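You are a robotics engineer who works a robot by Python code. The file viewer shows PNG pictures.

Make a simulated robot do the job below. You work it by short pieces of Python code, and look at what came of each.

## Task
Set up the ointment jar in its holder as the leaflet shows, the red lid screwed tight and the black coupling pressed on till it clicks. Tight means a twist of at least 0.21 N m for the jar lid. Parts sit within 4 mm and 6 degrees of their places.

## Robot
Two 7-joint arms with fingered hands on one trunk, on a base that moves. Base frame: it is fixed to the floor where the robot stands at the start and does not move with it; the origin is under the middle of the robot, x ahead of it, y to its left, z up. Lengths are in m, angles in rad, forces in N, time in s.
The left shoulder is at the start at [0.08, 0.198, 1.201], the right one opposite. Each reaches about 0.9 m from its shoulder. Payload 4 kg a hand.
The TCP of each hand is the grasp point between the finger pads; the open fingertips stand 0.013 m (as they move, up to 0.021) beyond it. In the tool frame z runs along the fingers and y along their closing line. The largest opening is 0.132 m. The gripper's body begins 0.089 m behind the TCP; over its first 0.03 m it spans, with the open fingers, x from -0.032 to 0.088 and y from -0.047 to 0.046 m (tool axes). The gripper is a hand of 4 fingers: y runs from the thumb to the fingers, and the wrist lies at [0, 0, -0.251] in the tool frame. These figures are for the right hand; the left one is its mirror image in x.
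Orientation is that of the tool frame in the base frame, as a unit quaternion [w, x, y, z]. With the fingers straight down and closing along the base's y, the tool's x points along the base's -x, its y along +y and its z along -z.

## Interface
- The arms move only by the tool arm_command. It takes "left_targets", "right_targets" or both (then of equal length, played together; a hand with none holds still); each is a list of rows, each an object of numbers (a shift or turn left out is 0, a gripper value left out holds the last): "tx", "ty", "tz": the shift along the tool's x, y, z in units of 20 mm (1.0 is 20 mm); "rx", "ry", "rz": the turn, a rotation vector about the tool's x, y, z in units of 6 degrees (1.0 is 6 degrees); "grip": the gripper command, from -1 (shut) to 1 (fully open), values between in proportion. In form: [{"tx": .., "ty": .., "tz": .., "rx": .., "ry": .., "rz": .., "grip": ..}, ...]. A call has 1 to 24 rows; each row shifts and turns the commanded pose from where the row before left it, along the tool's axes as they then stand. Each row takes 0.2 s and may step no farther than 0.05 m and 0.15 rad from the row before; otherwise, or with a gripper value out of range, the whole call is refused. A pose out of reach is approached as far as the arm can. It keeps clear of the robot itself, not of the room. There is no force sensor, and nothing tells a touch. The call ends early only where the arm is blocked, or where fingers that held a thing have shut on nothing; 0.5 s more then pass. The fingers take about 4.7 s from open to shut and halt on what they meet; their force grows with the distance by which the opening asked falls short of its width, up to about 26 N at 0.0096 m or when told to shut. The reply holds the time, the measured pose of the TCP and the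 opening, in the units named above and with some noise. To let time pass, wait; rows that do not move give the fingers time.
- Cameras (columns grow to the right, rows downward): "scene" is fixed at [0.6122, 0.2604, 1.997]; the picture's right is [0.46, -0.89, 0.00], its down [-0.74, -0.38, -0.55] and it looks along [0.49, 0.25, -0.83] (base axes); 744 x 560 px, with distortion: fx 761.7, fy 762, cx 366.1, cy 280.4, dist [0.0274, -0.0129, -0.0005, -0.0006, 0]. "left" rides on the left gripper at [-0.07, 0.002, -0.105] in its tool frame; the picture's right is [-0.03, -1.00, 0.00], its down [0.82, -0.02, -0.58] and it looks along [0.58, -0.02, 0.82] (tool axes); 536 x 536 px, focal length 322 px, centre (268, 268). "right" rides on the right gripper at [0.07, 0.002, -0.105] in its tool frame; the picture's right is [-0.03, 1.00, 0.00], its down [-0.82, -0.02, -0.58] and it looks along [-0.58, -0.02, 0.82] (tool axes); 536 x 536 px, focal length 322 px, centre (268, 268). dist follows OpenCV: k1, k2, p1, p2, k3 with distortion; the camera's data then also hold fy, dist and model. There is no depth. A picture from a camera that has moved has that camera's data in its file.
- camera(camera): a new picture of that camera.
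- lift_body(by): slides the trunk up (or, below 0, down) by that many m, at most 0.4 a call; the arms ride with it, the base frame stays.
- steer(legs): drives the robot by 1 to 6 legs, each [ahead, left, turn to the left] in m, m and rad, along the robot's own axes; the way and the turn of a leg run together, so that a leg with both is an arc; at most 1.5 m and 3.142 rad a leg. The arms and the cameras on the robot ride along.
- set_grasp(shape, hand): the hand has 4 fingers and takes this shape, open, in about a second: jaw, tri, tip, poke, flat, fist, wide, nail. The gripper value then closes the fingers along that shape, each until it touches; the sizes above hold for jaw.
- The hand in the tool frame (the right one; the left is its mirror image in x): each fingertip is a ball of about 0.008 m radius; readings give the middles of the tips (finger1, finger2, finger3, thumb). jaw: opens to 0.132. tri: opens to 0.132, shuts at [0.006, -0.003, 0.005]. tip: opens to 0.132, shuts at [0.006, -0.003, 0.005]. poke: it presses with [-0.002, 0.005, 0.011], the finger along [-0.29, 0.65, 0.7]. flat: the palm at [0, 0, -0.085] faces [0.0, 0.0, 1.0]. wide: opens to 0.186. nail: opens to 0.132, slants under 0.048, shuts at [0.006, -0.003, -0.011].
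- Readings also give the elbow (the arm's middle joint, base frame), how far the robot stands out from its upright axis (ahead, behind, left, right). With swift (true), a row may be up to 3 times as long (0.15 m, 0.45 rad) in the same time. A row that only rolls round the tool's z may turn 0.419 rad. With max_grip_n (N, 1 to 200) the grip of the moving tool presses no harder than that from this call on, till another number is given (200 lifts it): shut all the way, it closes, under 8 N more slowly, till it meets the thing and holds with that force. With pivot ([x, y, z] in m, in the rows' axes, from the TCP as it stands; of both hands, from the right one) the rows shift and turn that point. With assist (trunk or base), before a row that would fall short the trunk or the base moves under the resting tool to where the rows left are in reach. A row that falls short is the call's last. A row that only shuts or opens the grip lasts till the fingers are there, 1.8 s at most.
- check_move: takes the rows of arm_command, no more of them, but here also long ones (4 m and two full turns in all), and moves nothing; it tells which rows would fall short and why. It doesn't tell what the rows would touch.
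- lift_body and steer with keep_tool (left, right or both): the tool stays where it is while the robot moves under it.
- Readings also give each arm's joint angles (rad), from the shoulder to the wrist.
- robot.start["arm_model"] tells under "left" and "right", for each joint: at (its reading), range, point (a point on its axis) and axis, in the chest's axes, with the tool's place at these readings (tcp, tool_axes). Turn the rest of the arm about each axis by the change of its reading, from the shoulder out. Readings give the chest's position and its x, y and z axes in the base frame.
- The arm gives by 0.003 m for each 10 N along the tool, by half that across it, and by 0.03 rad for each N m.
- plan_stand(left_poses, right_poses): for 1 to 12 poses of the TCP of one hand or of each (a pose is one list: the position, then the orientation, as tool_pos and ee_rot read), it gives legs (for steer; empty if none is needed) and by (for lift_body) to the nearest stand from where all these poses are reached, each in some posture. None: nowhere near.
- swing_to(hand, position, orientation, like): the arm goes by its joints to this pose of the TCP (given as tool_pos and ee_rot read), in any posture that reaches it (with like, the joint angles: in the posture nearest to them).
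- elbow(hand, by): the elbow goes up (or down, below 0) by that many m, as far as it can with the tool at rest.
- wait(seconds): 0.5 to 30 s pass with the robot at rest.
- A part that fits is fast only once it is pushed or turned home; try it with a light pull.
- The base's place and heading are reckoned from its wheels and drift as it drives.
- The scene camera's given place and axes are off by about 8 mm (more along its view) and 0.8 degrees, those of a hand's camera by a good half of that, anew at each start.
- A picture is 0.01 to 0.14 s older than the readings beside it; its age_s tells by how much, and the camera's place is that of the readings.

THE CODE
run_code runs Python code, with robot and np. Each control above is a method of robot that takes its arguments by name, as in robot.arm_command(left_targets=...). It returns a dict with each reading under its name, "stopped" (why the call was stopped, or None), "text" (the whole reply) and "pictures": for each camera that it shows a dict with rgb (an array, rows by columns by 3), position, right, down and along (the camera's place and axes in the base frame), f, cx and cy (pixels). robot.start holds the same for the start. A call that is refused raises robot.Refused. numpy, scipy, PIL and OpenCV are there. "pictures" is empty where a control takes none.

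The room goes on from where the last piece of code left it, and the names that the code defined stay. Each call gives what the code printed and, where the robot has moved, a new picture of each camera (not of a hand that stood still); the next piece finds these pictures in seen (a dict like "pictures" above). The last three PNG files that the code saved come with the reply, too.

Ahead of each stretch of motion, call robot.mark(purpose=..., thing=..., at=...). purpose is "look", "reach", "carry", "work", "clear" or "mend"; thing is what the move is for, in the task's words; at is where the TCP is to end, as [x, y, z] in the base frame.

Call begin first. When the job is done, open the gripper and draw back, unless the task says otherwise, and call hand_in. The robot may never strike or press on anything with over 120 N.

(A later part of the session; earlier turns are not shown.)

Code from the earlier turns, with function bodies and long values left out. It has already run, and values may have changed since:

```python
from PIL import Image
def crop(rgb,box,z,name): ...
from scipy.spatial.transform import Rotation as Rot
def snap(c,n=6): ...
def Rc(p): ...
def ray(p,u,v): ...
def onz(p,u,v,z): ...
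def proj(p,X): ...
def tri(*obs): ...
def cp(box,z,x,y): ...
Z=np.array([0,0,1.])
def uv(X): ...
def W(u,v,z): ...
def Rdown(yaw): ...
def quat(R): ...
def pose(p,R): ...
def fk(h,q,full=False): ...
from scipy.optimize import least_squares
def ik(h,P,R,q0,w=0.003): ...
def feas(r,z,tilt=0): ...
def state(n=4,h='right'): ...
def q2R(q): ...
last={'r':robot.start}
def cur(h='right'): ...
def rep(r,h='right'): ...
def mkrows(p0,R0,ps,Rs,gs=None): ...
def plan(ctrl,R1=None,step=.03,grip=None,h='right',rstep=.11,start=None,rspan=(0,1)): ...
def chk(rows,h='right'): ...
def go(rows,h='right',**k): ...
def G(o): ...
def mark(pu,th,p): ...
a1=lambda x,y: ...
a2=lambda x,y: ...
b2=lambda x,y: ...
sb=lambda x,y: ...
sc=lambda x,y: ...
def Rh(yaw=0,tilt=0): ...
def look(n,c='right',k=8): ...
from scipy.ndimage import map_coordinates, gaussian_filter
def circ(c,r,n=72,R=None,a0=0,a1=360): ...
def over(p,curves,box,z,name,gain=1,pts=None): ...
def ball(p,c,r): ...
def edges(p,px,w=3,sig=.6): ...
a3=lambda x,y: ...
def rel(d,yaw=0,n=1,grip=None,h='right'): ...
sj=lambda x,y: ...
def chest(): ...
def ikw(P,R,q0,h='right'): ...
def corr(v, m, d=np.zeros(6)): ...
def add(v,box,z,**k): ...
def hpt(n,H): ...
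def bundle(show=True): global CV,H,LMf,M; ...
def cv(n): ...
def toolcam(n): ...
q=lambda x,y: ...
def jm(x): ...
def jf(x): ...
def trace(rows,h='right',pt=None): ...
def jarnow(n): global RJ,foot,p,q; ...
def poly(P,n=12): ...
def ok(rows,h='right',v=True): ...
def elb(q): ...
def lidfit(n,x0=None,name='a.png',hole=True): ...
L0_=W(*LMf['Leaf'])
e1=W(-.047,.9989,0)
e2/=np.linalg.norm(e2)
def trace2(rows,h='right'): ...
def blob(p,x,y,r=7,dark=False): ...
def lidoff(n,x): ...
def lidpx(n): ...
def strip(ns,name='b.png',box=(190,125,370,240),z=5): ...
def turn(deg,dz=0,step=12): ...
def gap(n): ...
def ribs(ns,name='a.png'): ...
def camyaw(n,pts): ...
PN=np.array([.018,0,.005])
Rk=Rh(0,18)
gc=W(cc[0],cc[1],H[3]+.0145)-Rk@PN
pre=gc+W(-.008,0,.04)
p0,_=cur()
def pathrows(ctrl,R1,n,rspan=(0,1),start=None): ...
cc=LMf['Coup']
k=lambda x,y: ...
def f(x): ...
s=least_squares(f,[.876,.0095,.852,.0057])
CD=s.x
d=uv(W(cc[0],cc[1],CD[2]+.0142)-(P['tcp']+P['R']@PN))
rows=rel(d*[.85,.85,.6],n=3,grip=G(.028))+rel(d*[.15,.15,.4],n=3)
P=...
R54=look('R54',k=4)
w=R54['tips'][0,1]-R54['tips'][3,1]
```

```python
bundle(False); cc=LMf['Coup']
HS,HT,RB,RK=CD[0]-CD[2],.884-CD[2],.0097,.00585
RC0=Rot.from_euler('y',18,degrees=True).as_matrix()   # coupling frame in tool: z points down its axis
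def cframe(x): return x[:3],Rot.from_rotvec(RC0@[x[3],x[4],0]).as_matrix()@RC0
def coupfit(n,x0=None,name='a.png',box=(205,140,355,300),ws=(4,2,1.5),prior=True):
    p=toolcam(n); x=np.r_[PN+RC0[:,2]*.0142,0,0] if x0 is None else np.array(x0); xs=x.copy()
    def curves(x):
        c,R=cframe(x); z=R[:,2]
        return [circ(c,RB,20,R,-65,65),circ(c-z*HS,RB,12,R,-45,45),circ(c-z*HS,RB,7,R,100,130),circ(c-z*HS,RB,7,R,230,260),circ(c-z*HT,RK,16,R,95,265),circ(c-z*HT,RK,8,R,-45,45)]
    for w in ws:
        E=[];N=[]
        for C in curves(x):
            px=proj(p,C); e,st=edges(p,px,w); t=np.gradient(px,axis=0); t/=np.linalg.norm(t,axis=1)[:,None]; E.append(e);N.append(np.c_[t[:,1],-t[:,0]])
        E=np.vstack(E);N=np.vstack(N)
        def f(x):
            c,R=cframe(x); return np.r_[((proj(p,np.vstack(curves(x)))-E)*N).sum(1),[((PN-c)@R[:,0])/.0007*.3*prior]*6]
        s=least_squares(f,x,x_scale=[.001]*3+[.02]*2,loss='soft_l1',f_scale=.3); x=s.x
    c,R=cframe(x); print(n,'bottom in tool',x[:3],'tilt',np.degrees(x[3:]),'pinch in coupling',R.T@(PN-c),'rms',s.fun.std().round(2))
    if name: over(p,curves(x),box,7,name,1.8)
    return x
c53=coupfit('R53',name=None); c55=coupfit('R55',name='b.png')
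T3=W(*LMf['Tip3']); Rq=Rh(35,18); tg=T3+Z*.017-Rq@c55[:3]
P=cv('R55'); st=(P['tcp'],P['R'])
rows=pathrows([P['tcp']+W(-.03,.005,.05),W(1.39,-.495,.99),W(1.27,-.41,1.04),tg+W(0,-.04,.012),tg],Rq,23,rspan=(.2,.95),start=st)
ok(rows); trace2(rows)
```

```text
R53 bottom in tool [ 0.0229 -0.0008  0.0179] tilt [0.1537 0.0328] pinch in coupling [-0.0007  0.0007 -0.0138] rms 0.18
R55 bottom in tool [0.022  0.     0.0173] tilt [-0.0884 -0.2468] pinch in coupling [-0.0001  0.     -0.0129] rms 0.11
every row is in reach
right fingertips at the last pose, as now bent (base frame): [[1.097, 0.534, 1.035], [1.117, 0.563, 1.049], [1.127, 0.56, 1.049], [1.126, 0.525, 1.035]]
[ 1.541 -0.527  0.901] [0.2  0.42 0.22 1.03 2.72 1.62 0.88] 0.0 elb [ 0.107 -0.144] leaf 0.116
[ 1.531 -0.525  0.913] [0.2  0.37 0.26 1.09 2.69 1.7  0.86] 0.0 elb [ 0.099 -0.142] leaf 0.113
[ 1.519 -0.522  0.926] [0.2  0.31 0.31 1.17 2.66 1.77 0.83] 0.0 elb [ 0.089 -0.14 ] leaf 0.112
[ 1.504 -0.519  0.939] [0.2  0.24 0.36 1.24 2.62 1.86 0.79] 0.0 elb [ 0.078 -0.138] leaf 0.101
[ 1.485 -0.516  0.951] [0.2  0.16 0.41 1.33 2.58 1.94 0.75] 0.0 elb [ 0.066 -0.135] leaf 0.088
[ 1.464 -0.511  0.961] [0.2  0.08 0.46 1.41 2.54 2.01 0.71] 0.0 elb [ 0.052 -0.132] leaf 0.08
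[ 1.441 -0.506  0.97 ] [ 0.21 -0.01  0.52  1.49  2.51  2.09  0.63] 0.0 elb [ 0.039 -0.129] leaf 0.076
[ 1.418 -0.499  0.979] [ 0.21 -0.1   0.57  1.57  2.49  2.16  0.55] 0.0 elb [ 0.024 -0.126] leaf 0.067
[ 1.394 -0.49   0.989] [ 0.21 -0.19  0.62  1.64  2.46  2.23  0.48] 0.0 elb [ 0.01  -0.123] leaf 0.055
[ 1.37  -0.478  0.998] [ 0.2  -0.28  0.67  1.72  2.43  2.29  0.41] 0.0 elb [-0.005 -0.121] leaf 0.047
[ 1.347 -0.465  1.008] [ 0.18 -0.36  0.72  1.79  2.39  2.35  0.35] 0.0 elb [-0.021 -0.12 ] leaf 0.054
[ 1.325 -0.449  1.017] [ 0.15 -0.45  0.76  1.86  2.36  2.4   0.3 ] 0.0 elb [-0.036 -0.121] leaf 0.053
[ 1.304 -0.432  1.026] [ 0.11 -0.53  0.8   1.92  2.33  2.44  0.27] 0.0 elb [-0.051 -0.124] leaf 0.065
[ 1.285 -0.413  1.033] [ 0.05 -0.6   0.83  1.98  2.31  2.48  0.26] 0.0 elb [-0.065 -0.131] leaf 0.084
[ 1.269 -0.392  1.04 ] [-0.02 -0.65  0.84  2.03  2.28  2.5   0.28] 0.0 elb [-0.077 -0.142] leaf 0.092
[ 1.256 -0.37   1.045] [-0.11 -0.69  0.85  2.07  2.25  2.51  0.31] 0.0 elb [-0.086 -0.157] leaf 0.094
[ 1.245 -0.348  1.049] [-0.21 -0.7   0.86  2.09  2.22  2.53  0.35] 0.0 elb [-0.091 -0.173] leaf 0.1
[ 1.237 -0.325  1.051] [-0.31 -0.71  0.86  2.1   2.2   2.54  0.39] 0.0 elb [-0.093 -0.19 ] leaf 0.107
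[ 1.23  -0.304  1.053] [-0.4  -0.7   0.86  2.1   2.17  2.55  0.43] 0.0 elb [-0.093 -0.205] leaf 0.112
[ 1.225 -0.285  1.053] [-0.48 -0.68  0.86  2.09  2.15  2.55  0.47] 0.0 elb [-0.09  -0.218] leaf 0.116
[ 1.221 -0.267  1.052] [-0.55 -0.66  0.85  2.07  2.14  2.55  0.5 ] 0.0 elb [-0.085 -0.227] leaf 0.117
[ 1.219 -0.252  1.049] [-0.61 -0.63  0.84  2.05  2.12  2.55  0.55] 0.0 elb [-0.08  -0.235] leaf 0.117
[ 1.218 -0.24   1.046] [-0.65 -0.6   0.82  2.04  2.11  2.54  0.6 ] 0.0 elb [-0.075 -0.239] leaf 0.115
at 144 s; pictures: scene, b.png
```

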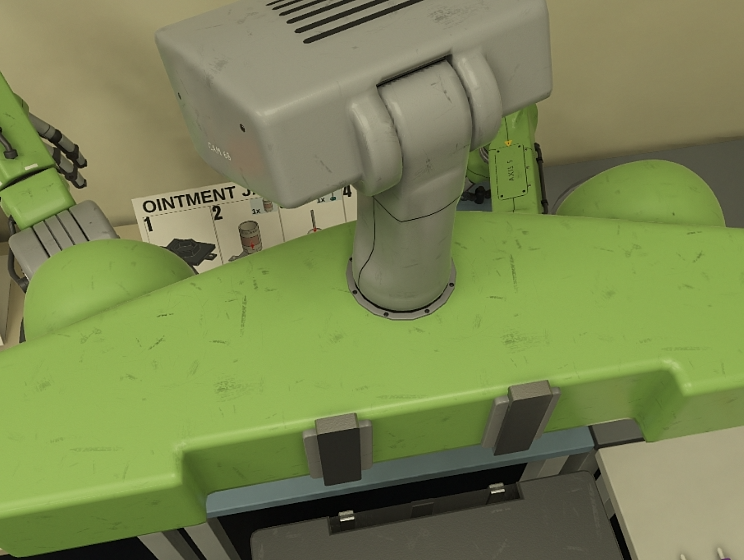

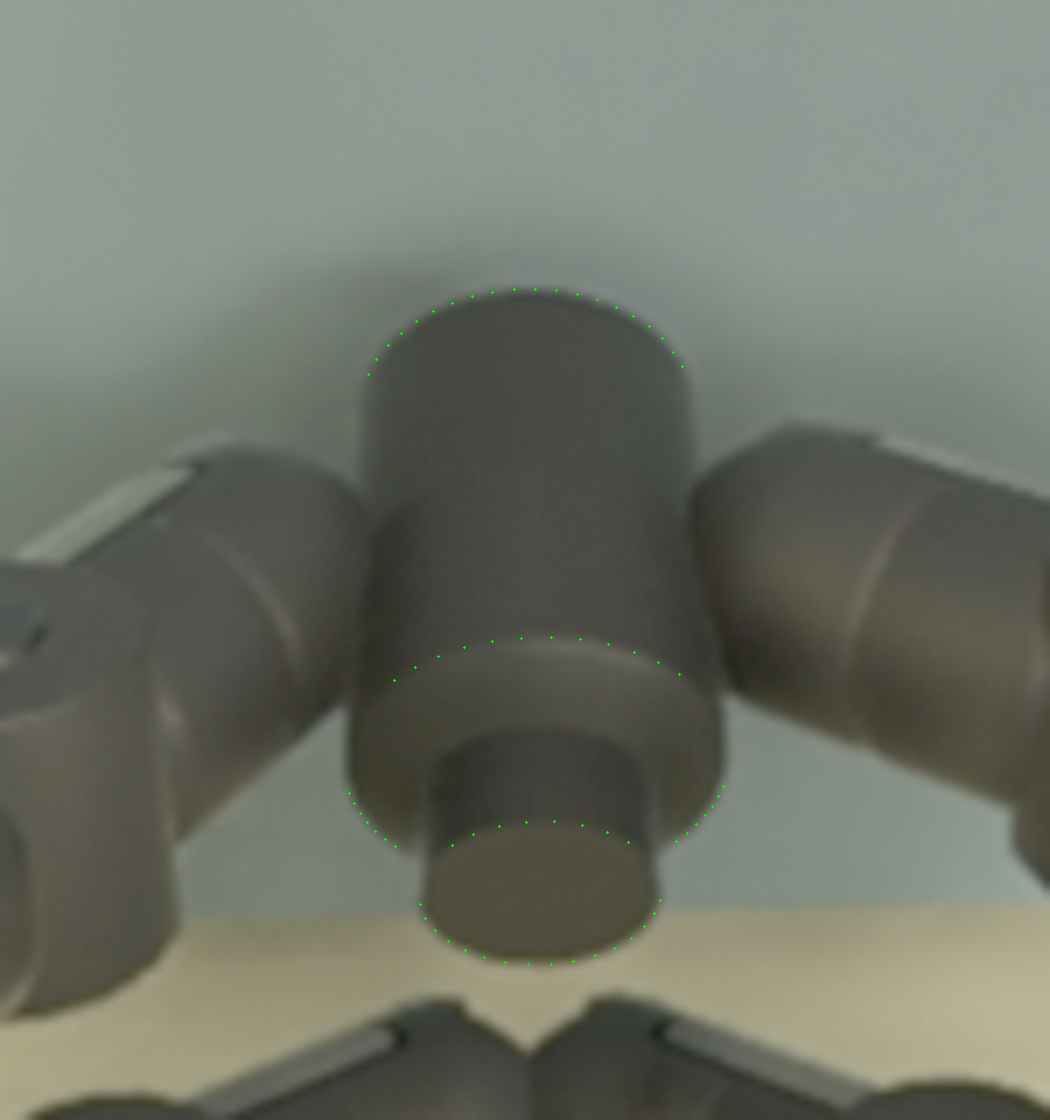

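```python
go(rows); R56=look('R56',k=6); c56=coupfit('R56',c55,None,ws=(2,1.5))
over(R56,[],(170,0,390,290),4.5,'a.png',1.5)
over(cv('R56'),[circ(T3,.0028,20)],(245,140,315,210),12,'b.png',1.5)
```

```text
t 149.0 stop None uvz [ 1.2179 -0.2373  1.047 ] ypr [ 34.96 -17.57  -0.11] open 0.0127 q [-0.658, -0.59, 0.813, 2.044, 2.087, 2.566, 0.574] chest [0.8479, 0.3544, 1.4147]
R56 cam in tool [ 0.0707 -0.001  -0.1047] [-0.579  -0.0133  0.8152]
R56 bottom in tool [0.0223 0.0001 0.018 ] tilt [-0.911   0.8801] pinch in coupling [ 0.0001  0.0001 -0.0137] rms 0.24
at 149 s; pictures: scene, right, a.png, b.png
```

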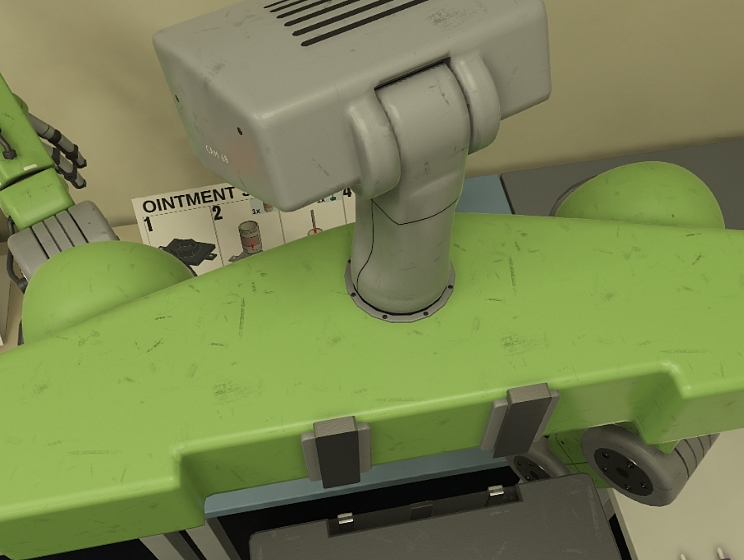

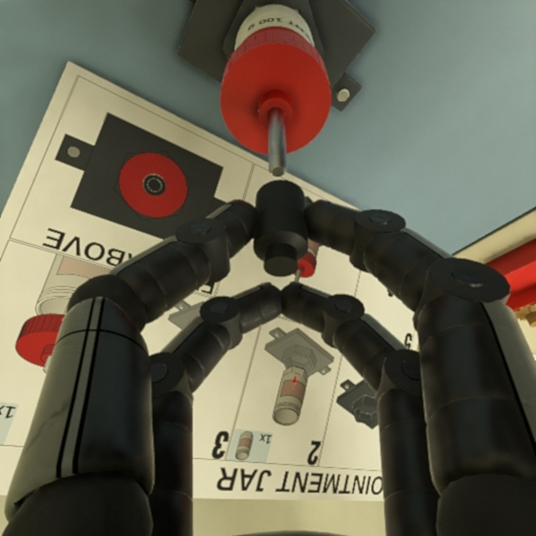

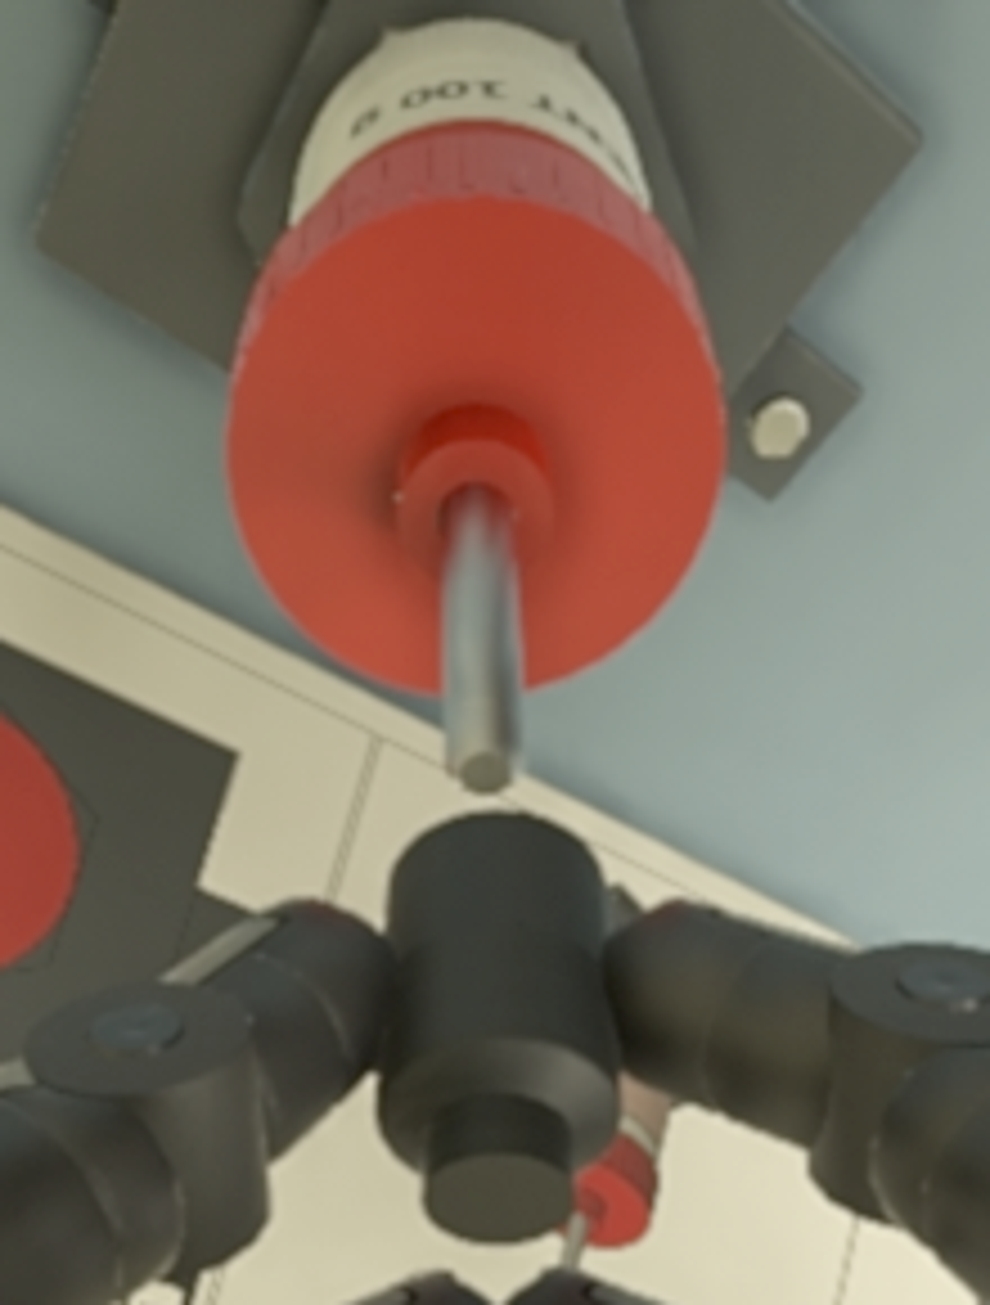

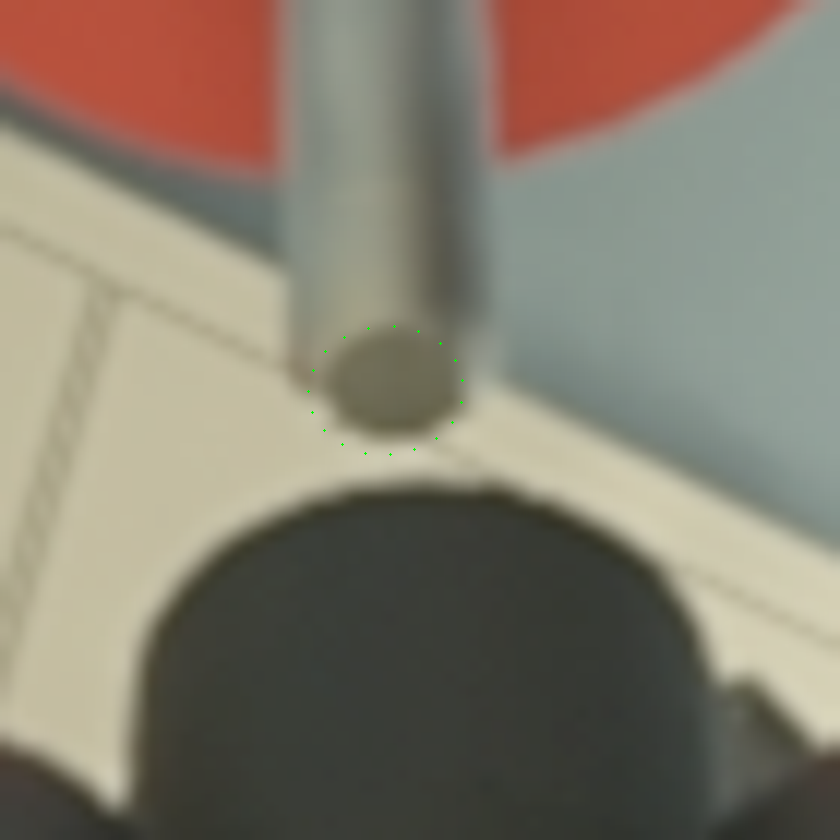

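```python
add('R56',(245,140),12,Tip3=(394,382)); add('R56',(170,0),4.5,sl=(780,429),pnl=(922,140),pfr=(35,244)); add('R56',(0,0),1,Dot1=blob(R56,73,151,8),Leaf=(68.5,61.5))
bundle(False); print(LMf['Tip3'],LMf['Tip2'])
def coff(n,x):
    P=cv(n); c,R=cframe(x); B=P['tcp']+P['R']@c; e=uv(W(*LMf['Tip3'])-B); print(n,'bottom',uv(B),'tip-bottom',e,'axis',uv(P['R']@R[:,2])); return e
c55=coupfit('R55',name=None); c56=coupfit('R56',c55,'a.png',ws=(2,1.5))
e1_=coff('R56',c55); e2_=coff('R56',c56)
print(uv(onz(cv('R56'),*cp((245,140),12,394,382),LMf['Tip2'][2])))
```

```text
[ 1.2057 -0.2481  1.0058] [ 1.2062 -0.2476  1.0055]
R55 bottom in tool [0.022  0.     0.0173] tilt [-0.0758 -0.2425] pinch in coupling [-0.      0.     -0.0129] rms 0.11
R56 bottom in tool [0.0223 0.0001 0.018 ] tilt [-0.8985  0.8831] pinch in coupling [ 0.0002  0.0001 -0.0137] rms 0.24
R56 bottom [ 1.2057 -0.2475  1.024 ] tip-bottom [ 0.0001 -0.0006 -0.0182] axis [-0.0023 -0.0014 -1.    ]
R56 bottom [ 1.2055 -0.2475  1.0232] tip-bottom [ 0.0002 -0.0006 -0.0175] axis [-0.0266 -0.0008 -0.9996]
[ 1.2059 -0.2481  1.0055]
at 149 s; pictures: a.png
```

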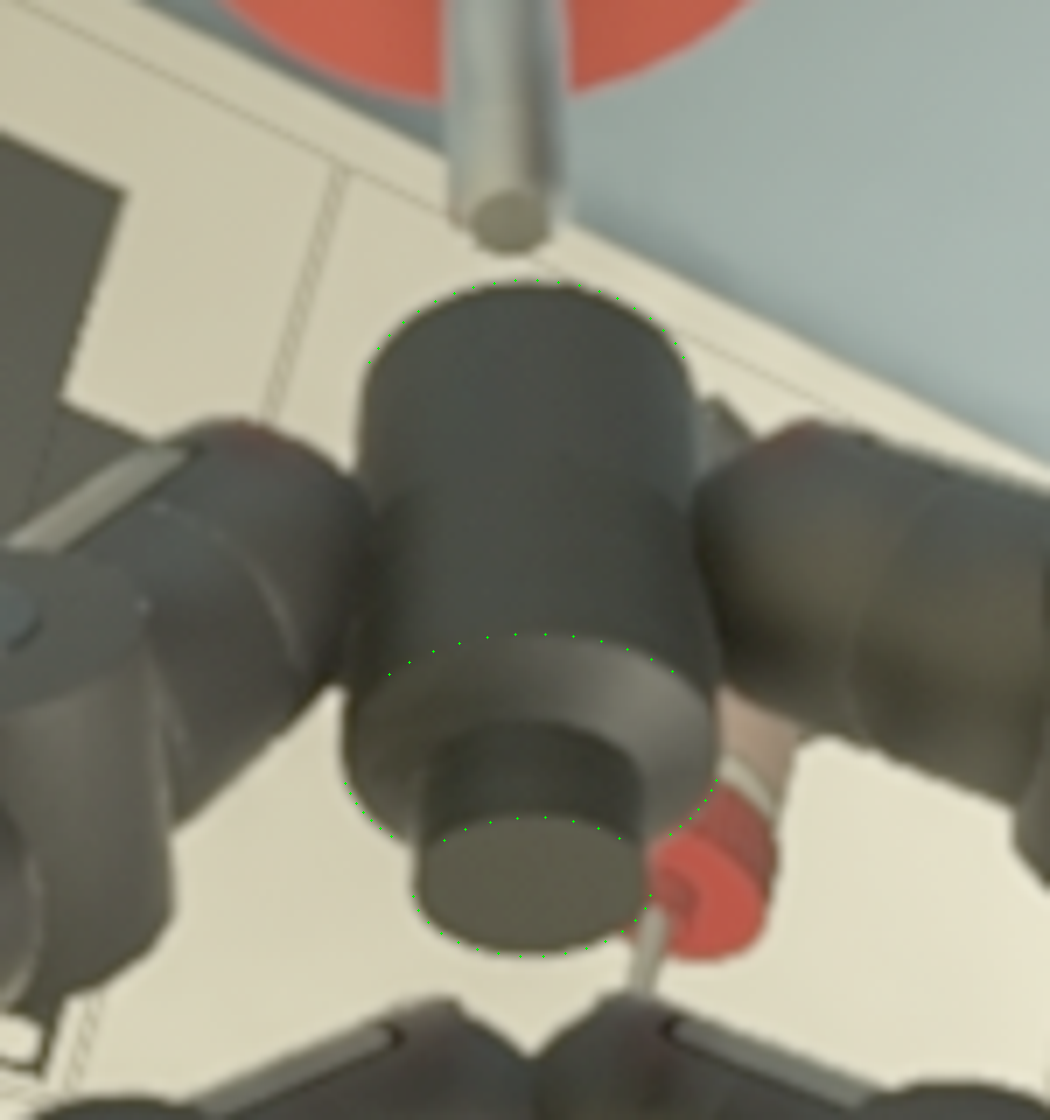

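```python
go(rel((.0002,-.0006,-.014),n=3)+rel((0,0,-.0075),n=3))
R57=look('R57',k=5); c57=coupfit('R57',c56,'a.png',box=(205,110,355,300),ws=(3,1.5)); coff('R57',c57); print(R57['tips'])
```

```text
t 150.7 stop None uvz [ 1.2175 -0.2391  1.0254] ypr [ 34.94 -17.54   0.05] open 0.0127 q [-0.656, -0.557, 0.695, 2.08, 2.171, 2.463, 0.656] chest [0.8477, 0.3539, 1.4148]
R57 cam in tool [ 0.0701  0.0014 -0.1037] [-0.5791 -0.0155  0.8151]
R57 bottom in tool [0.0221 0.0001 0.0176] tilt [-0.7438  0.1423] pinch in coupling [ 0.      0.0001 -0.0132] rms 0.24
R57 bottom [ 1.2047 -0.2481  1.0016] tip-bottom [ 0.001  -0.0001  0.0042] axis [-0.0157  0.0059 -0.9999]
[[ 0.0187  0.0155  0.0044]
 [-0.0182  0.0057  0.0019]
 [-0.0178 -0.006   0.002 ]
 [ 0.0193 -0.0148  0.0049]]
at 151 s; pictures: scene, right, a.png
```

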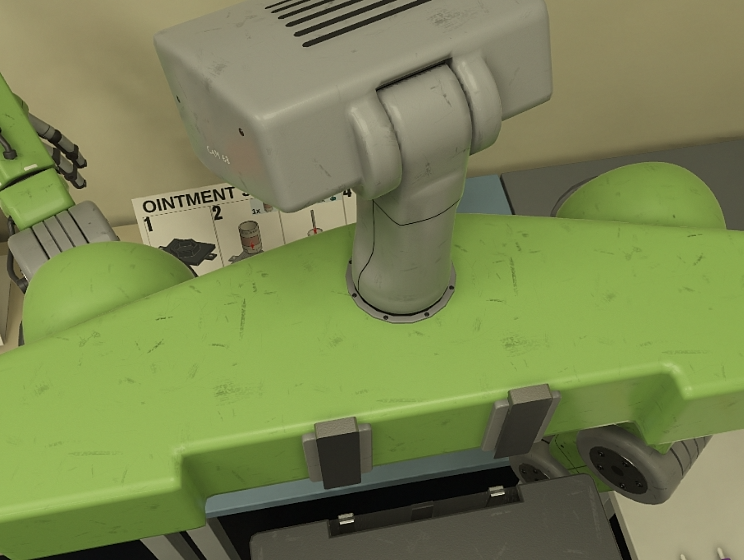

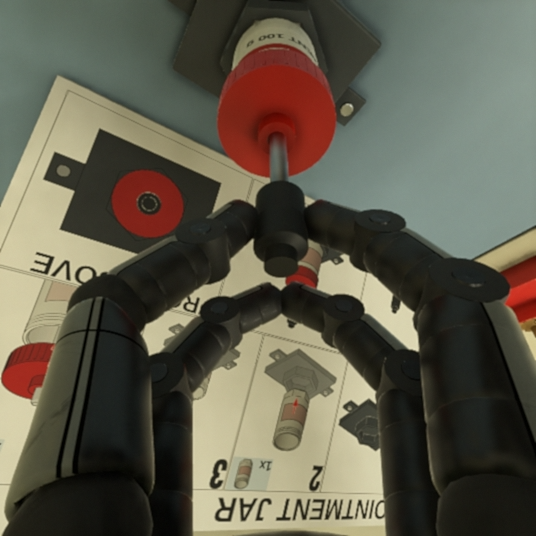

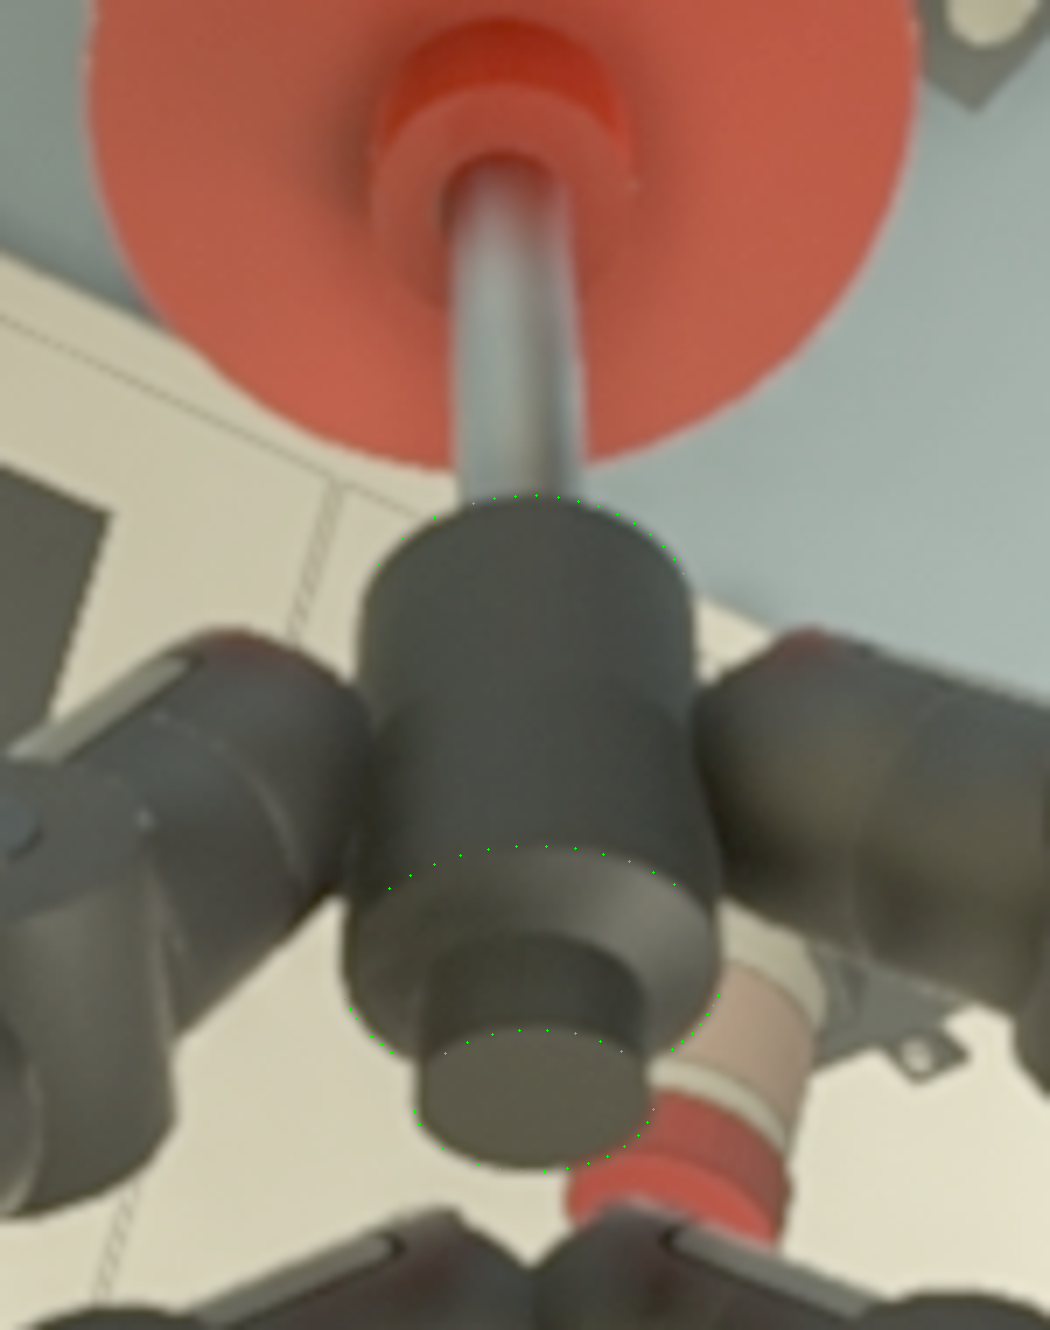

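```python
def rect(n,a0,a1,b0,b1,s=9000):
    P=cv(n); aa,bb=np.meshgrid(np.arange(a1,a0,-1/s),np.arange(b1,b0,-1/s)); X=L0_+aa.reshape(-1,1)*e1+bb.reshape(-1,1)*e2; px=proj(P,X)
    return np.stack([map_coordinates(P['rgb'][...,c].astype(float),[px[:,1],px[:,0]],order=3).reshape(aa.shape) for c in range(3)],-1).clip(0,255).astype(np.uint8)
Image.fromarray((255*(rect('R48',.16,.28,.005,.125)/255.)**.7).astype(np.uint8)).save('b.png')
mark('work','black coupling',cur()[0]-Z*.012)
go(rel((.0003,0,-.002),grip=G(.0045))+rel((0,0,-.006),n=3))
R58=look('R58',k=5); c58=coupfit('R58',c57,'a.png',box=(205,110,355,300),ws=(5,2,1.5)); coff('R58',c58); print(R58['tips'])
```

```text
t 151.7 stop None uvz [ 1.2187 -0.2392  1.0191] ypr [ 34.94 -17.54   0.05] open 0.0127 q [-0.651, -0.546, 0.663, 2.084, 2.197, 2.428, 0.677] chest [0.8469, 0.3528, 1.4136]
R58 cam in tool [ 0.07    0.0011 -0.1043] [-0.5779 -0.0156  0.816 ]
R58 bottom in tool [0.0208 0.0004 0.0157] tilt [0.2307 0.5004] pinch in coupling [ 0.0007 -0.0005 -0.011 ] rms 0.25
R58 bottom [ 1.2063 -0.2478  0.9978] tip-bottom [-0.0005 -0.0004  0.008 ] axis [-0.0112 -0.0128 -0.9999]
[[ 0.0187  0.0155  0.0044]
 [-0.0187  0.0049  0.0021]
 [-0.0182 -0.0049  0.0017]
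 [ 0.0174 -0.0137  0.0057]]
at 152 s; pictures: scene, right, b.png, a.png
```

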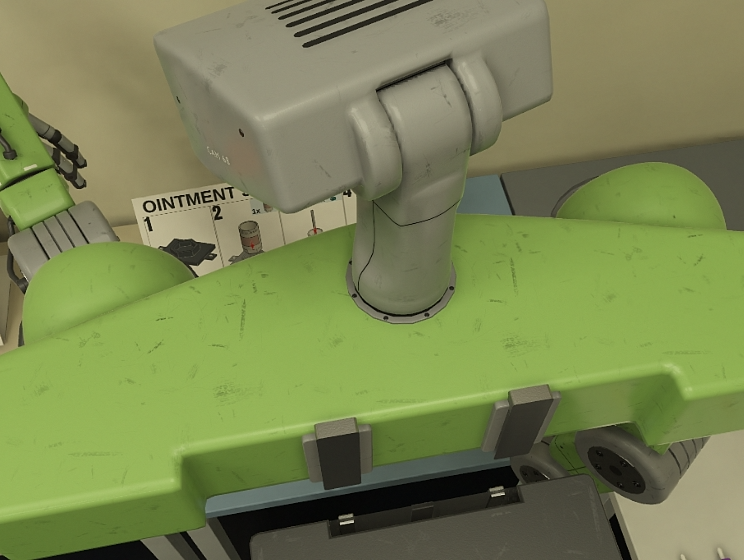

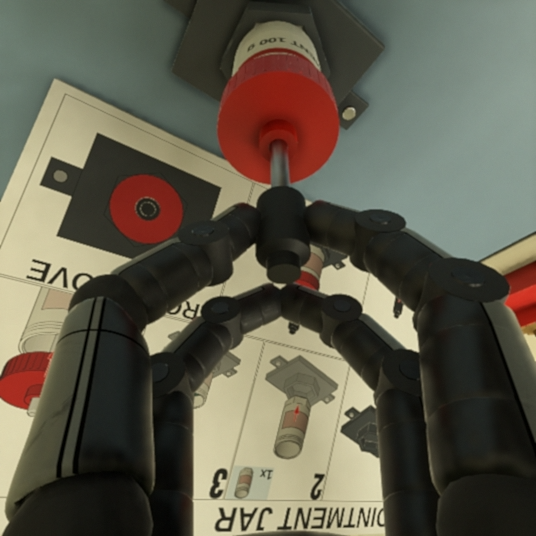

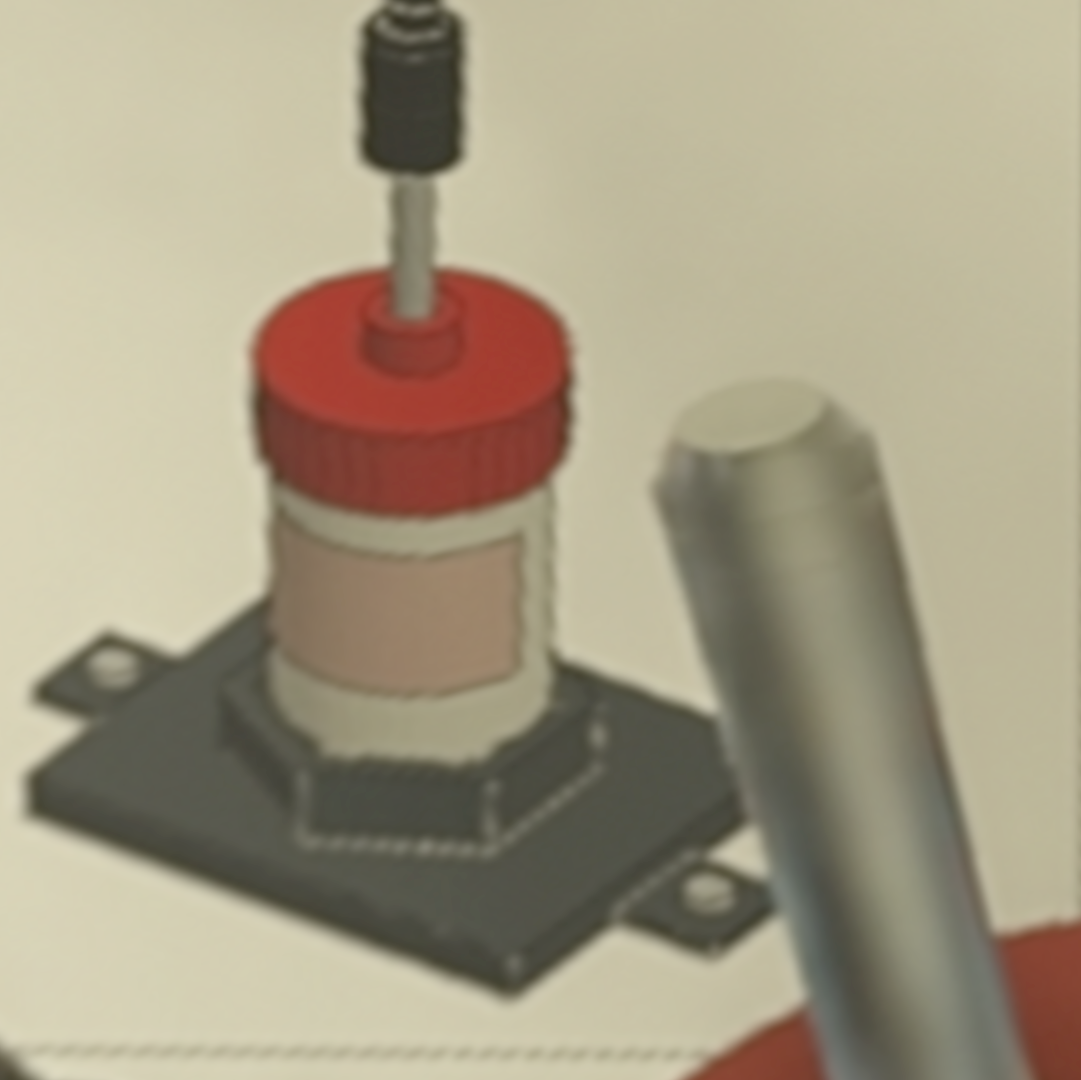

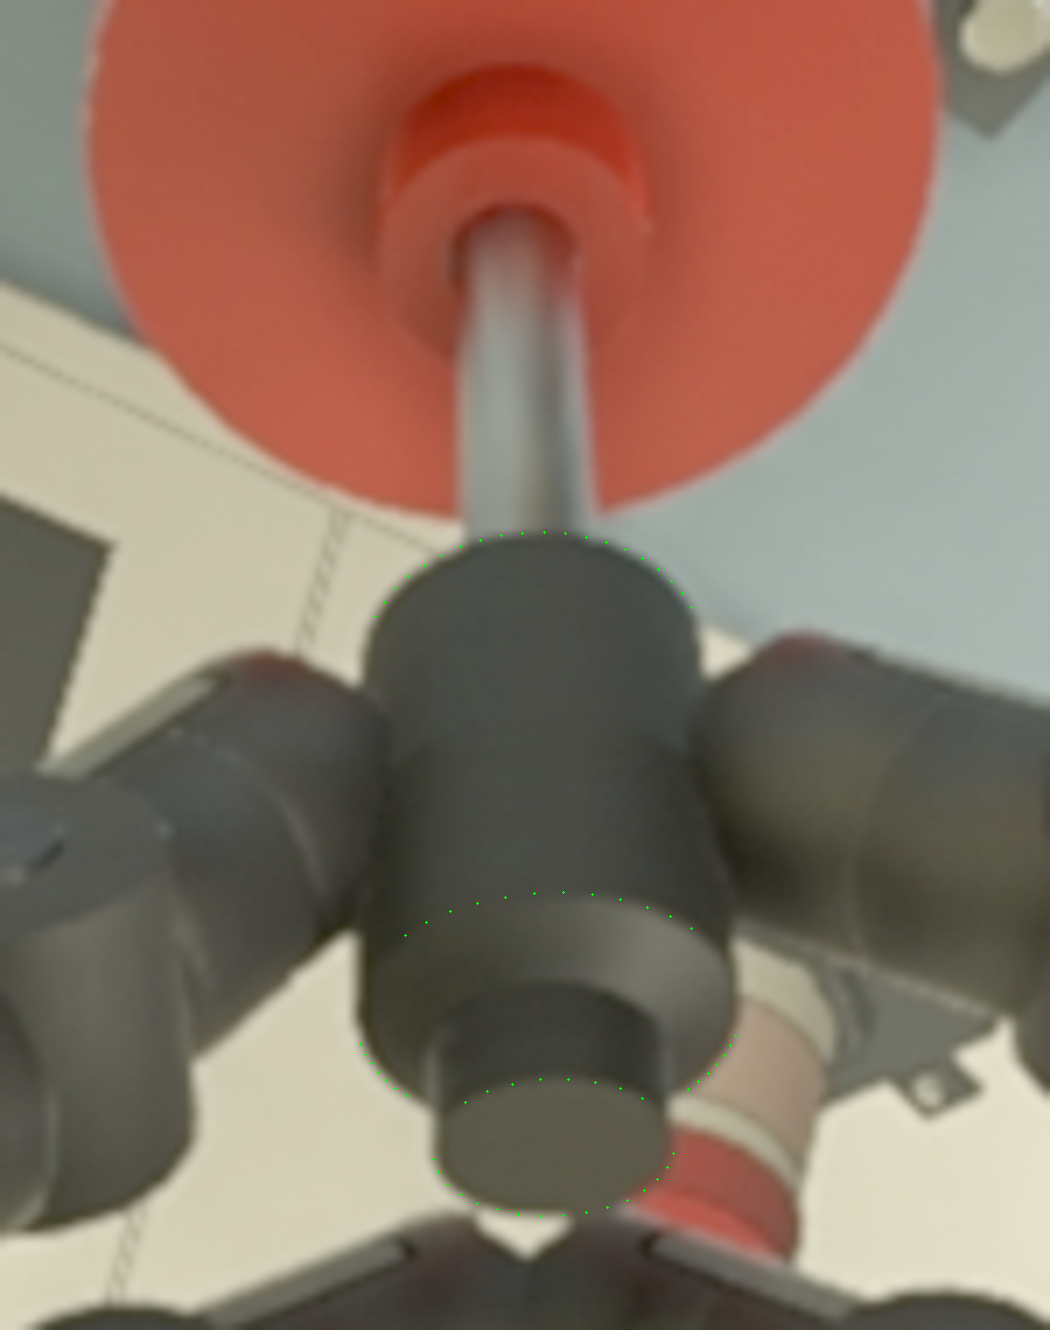

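```python
go(rel((0,0,-.0045),n=3))
R59=look('R59',k=5); c59=coupfit('R59',c58,'a.png',box=(205,110,355,300),ws=(6,3,2,1.5)); coff('R59',c59); print(R59['tips'])
```

```text
t 152.5 stop None uvz [ 1.2177 -0.2385  1.0142] ypr [ 34.94 -17.54   0.05] open 0.0127 q [-0.654, -0.539, 0.646, 2.086, 2.21, 2.41, 0.695] chest [0.8468, 0.3525, 1.4135]
R59 cam in tool [ 0.0694  0.0015 -0.1049] [-0.5787 -0.015   0.8154]
R59 bottom in tool [0.0208 0.0005 0.0119] tilt [-1.017 -6.719] pinch in coupling [-0.0013 -0.0004 -0.0073] rms 0.89
R59 bottom [ 1.2044 -0.2473  0.9969] tip-bottom [ 0.0013 -0.0009  0.0089] axis [ 0.0798  0.0775 -0.9938]
[[ 0.0177  0.0138  0.0044]
 [-0.0187  0.0049  0.0021]
 [-0.0185 -0.005   0.0008]
 [ 0.0186 -0.0132  0.0038]]
at 153 s; pictures: scene, right, a.png
```

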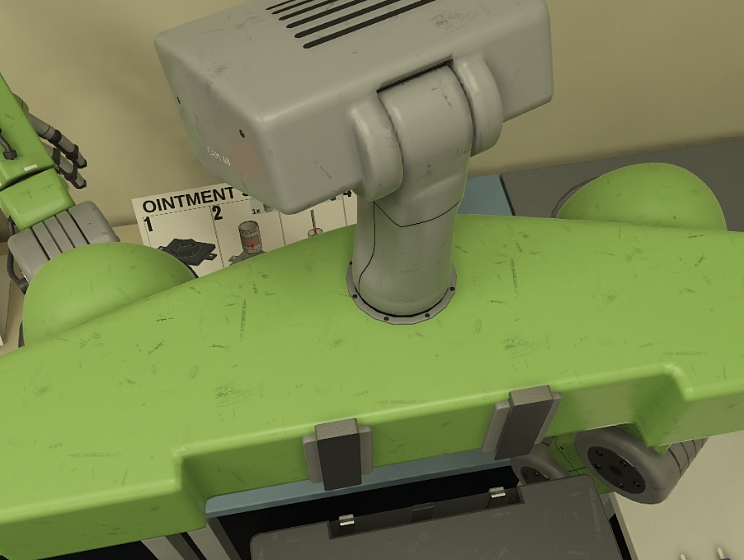

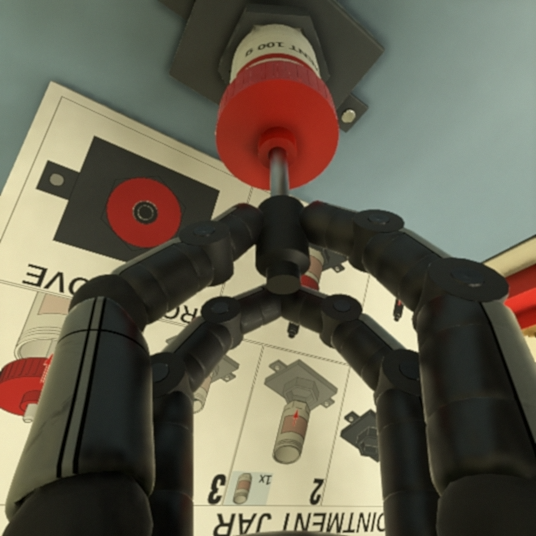

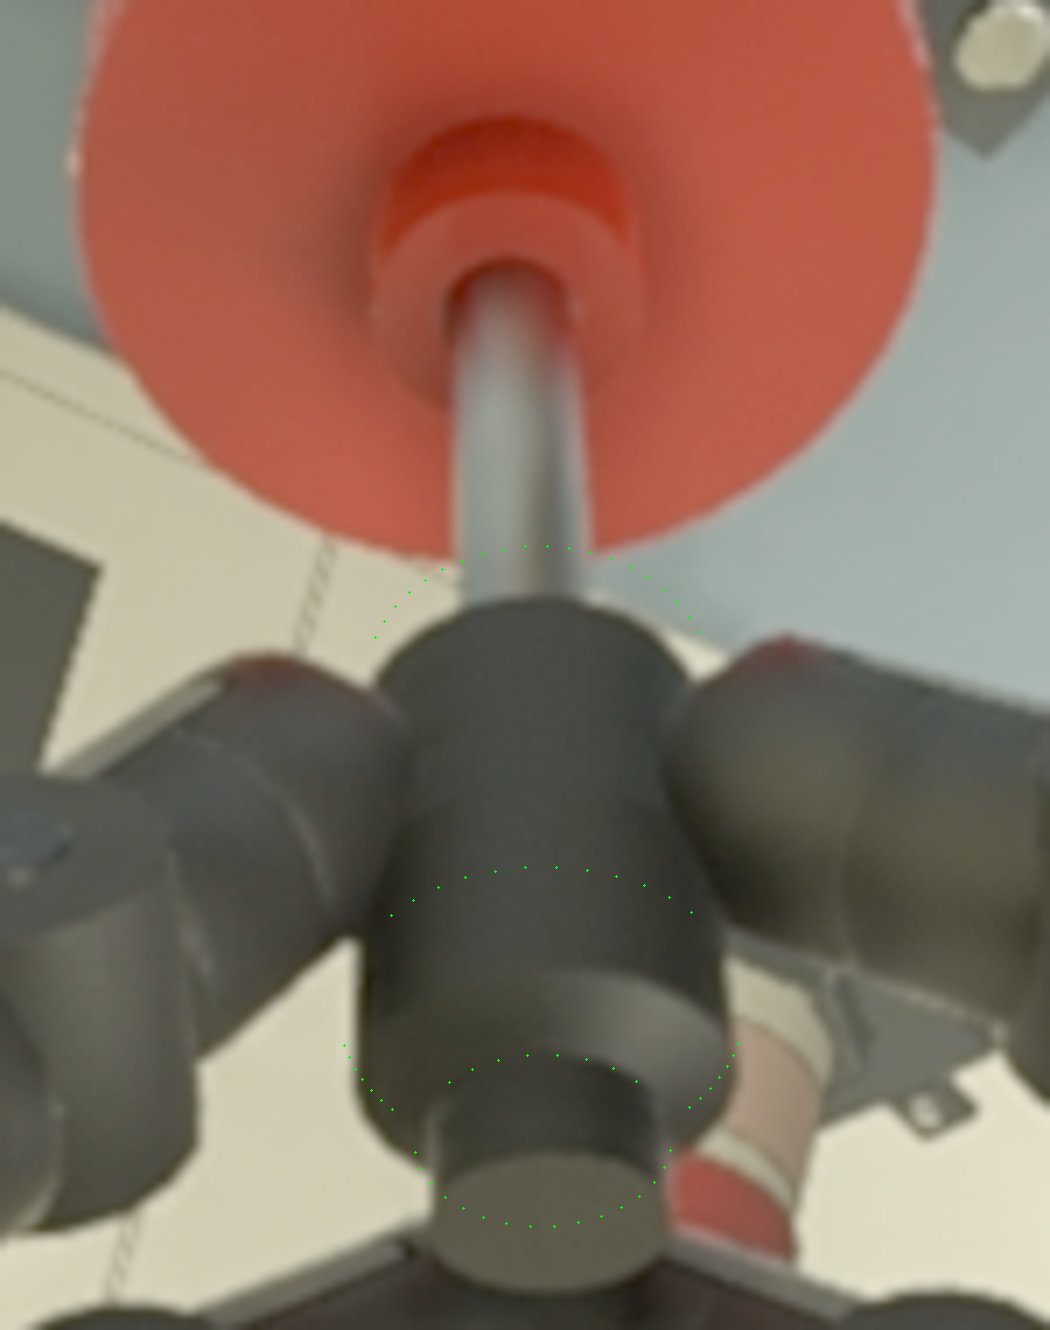

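```python
P=cv('R59'); pn=uv(P['tcp']+P['R']@PN); print(pn)
go([dict(grip=G(.027))]); R60=look('R60',k=4)
c60=coupfit('R60',np.r_[c58[:3]-RC0[:,2]*.006,0,0],'b.png',box=(205,130,355,320),ws=(5,3,2,1.5),prior=False); coff('R60',c60)
P=cv('R60'); pn=uv(P['tcp']+P['R']@PN); print(pn); d=np.r_[LMf['Tip3'][:2]-pn[:2],1.046-pn[2]]; print(d)
go(rel(d,n=4)+[dict(grip=-1)])
R61=look('R61',k=4); print(R61['tips']); P=cv('R61'); print(uv(P['tcp']+P['R']@PN))
over(R61,[],(205,50,355,250),6.5,'a.png',1.8)
```

```text
[ 1.2051 -0.2474  1.0043]
t 153.9 stop None uvz [ 1.2179 -0.2394  1.0118] ypr [ 34.94 -17.54   0.05] open 0.0261 q [-0.654, -0.538, 0.634, 2.089, 2.222, 2.395, 0.705] chest [0.8469, 0.3539, 1.4127]
R60 cam in tool [ 0.0692  0.0016 -0.1036] [-0.5791 -0.0147  0.8151]
R60 bottom in tool [ 0.0207 -0.      0.01  ] tilt [-0.2228 -0.4631] pinch in coupling [-0.0011  0.0001 -0.0056] rms 0.3
R60 bottom [ 1.2047 -0.2487  0.9957] tip-bottom [0.001  0.0006 0.01  ] axis [-0.0016  0.0042 -1.    ]
[ 1.2056 -0.2481  1.0013]
[ 0.0002 -0.0001  0.0447]
t 157.3 stop None uvz [ 1.219  -0.2395  1.0568] ypr [ 34.94 -17.54   0.05] open 0.0002 q [-0.651, -0.606, 0.86, 2.033, 2.053, 2.613, 0.531] chest [0.8469, 0.3538, 1.4127]
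R61 cam in tool [ 0.0722  0.0012 -0.1036] [-0.5796 -0.0125  0.8148]
[[ 0.0182  0.0053  0.0048]
 [-0.0177  0.0057  0.0056]
 [-0.0184 -0.0062  0.0053]
 [ 0.0183 -0.0065  0.0046]]
[ 1.2056 -0.249   1.0458]
at 157 s; pictures: scene, right, b.png, a.png
```

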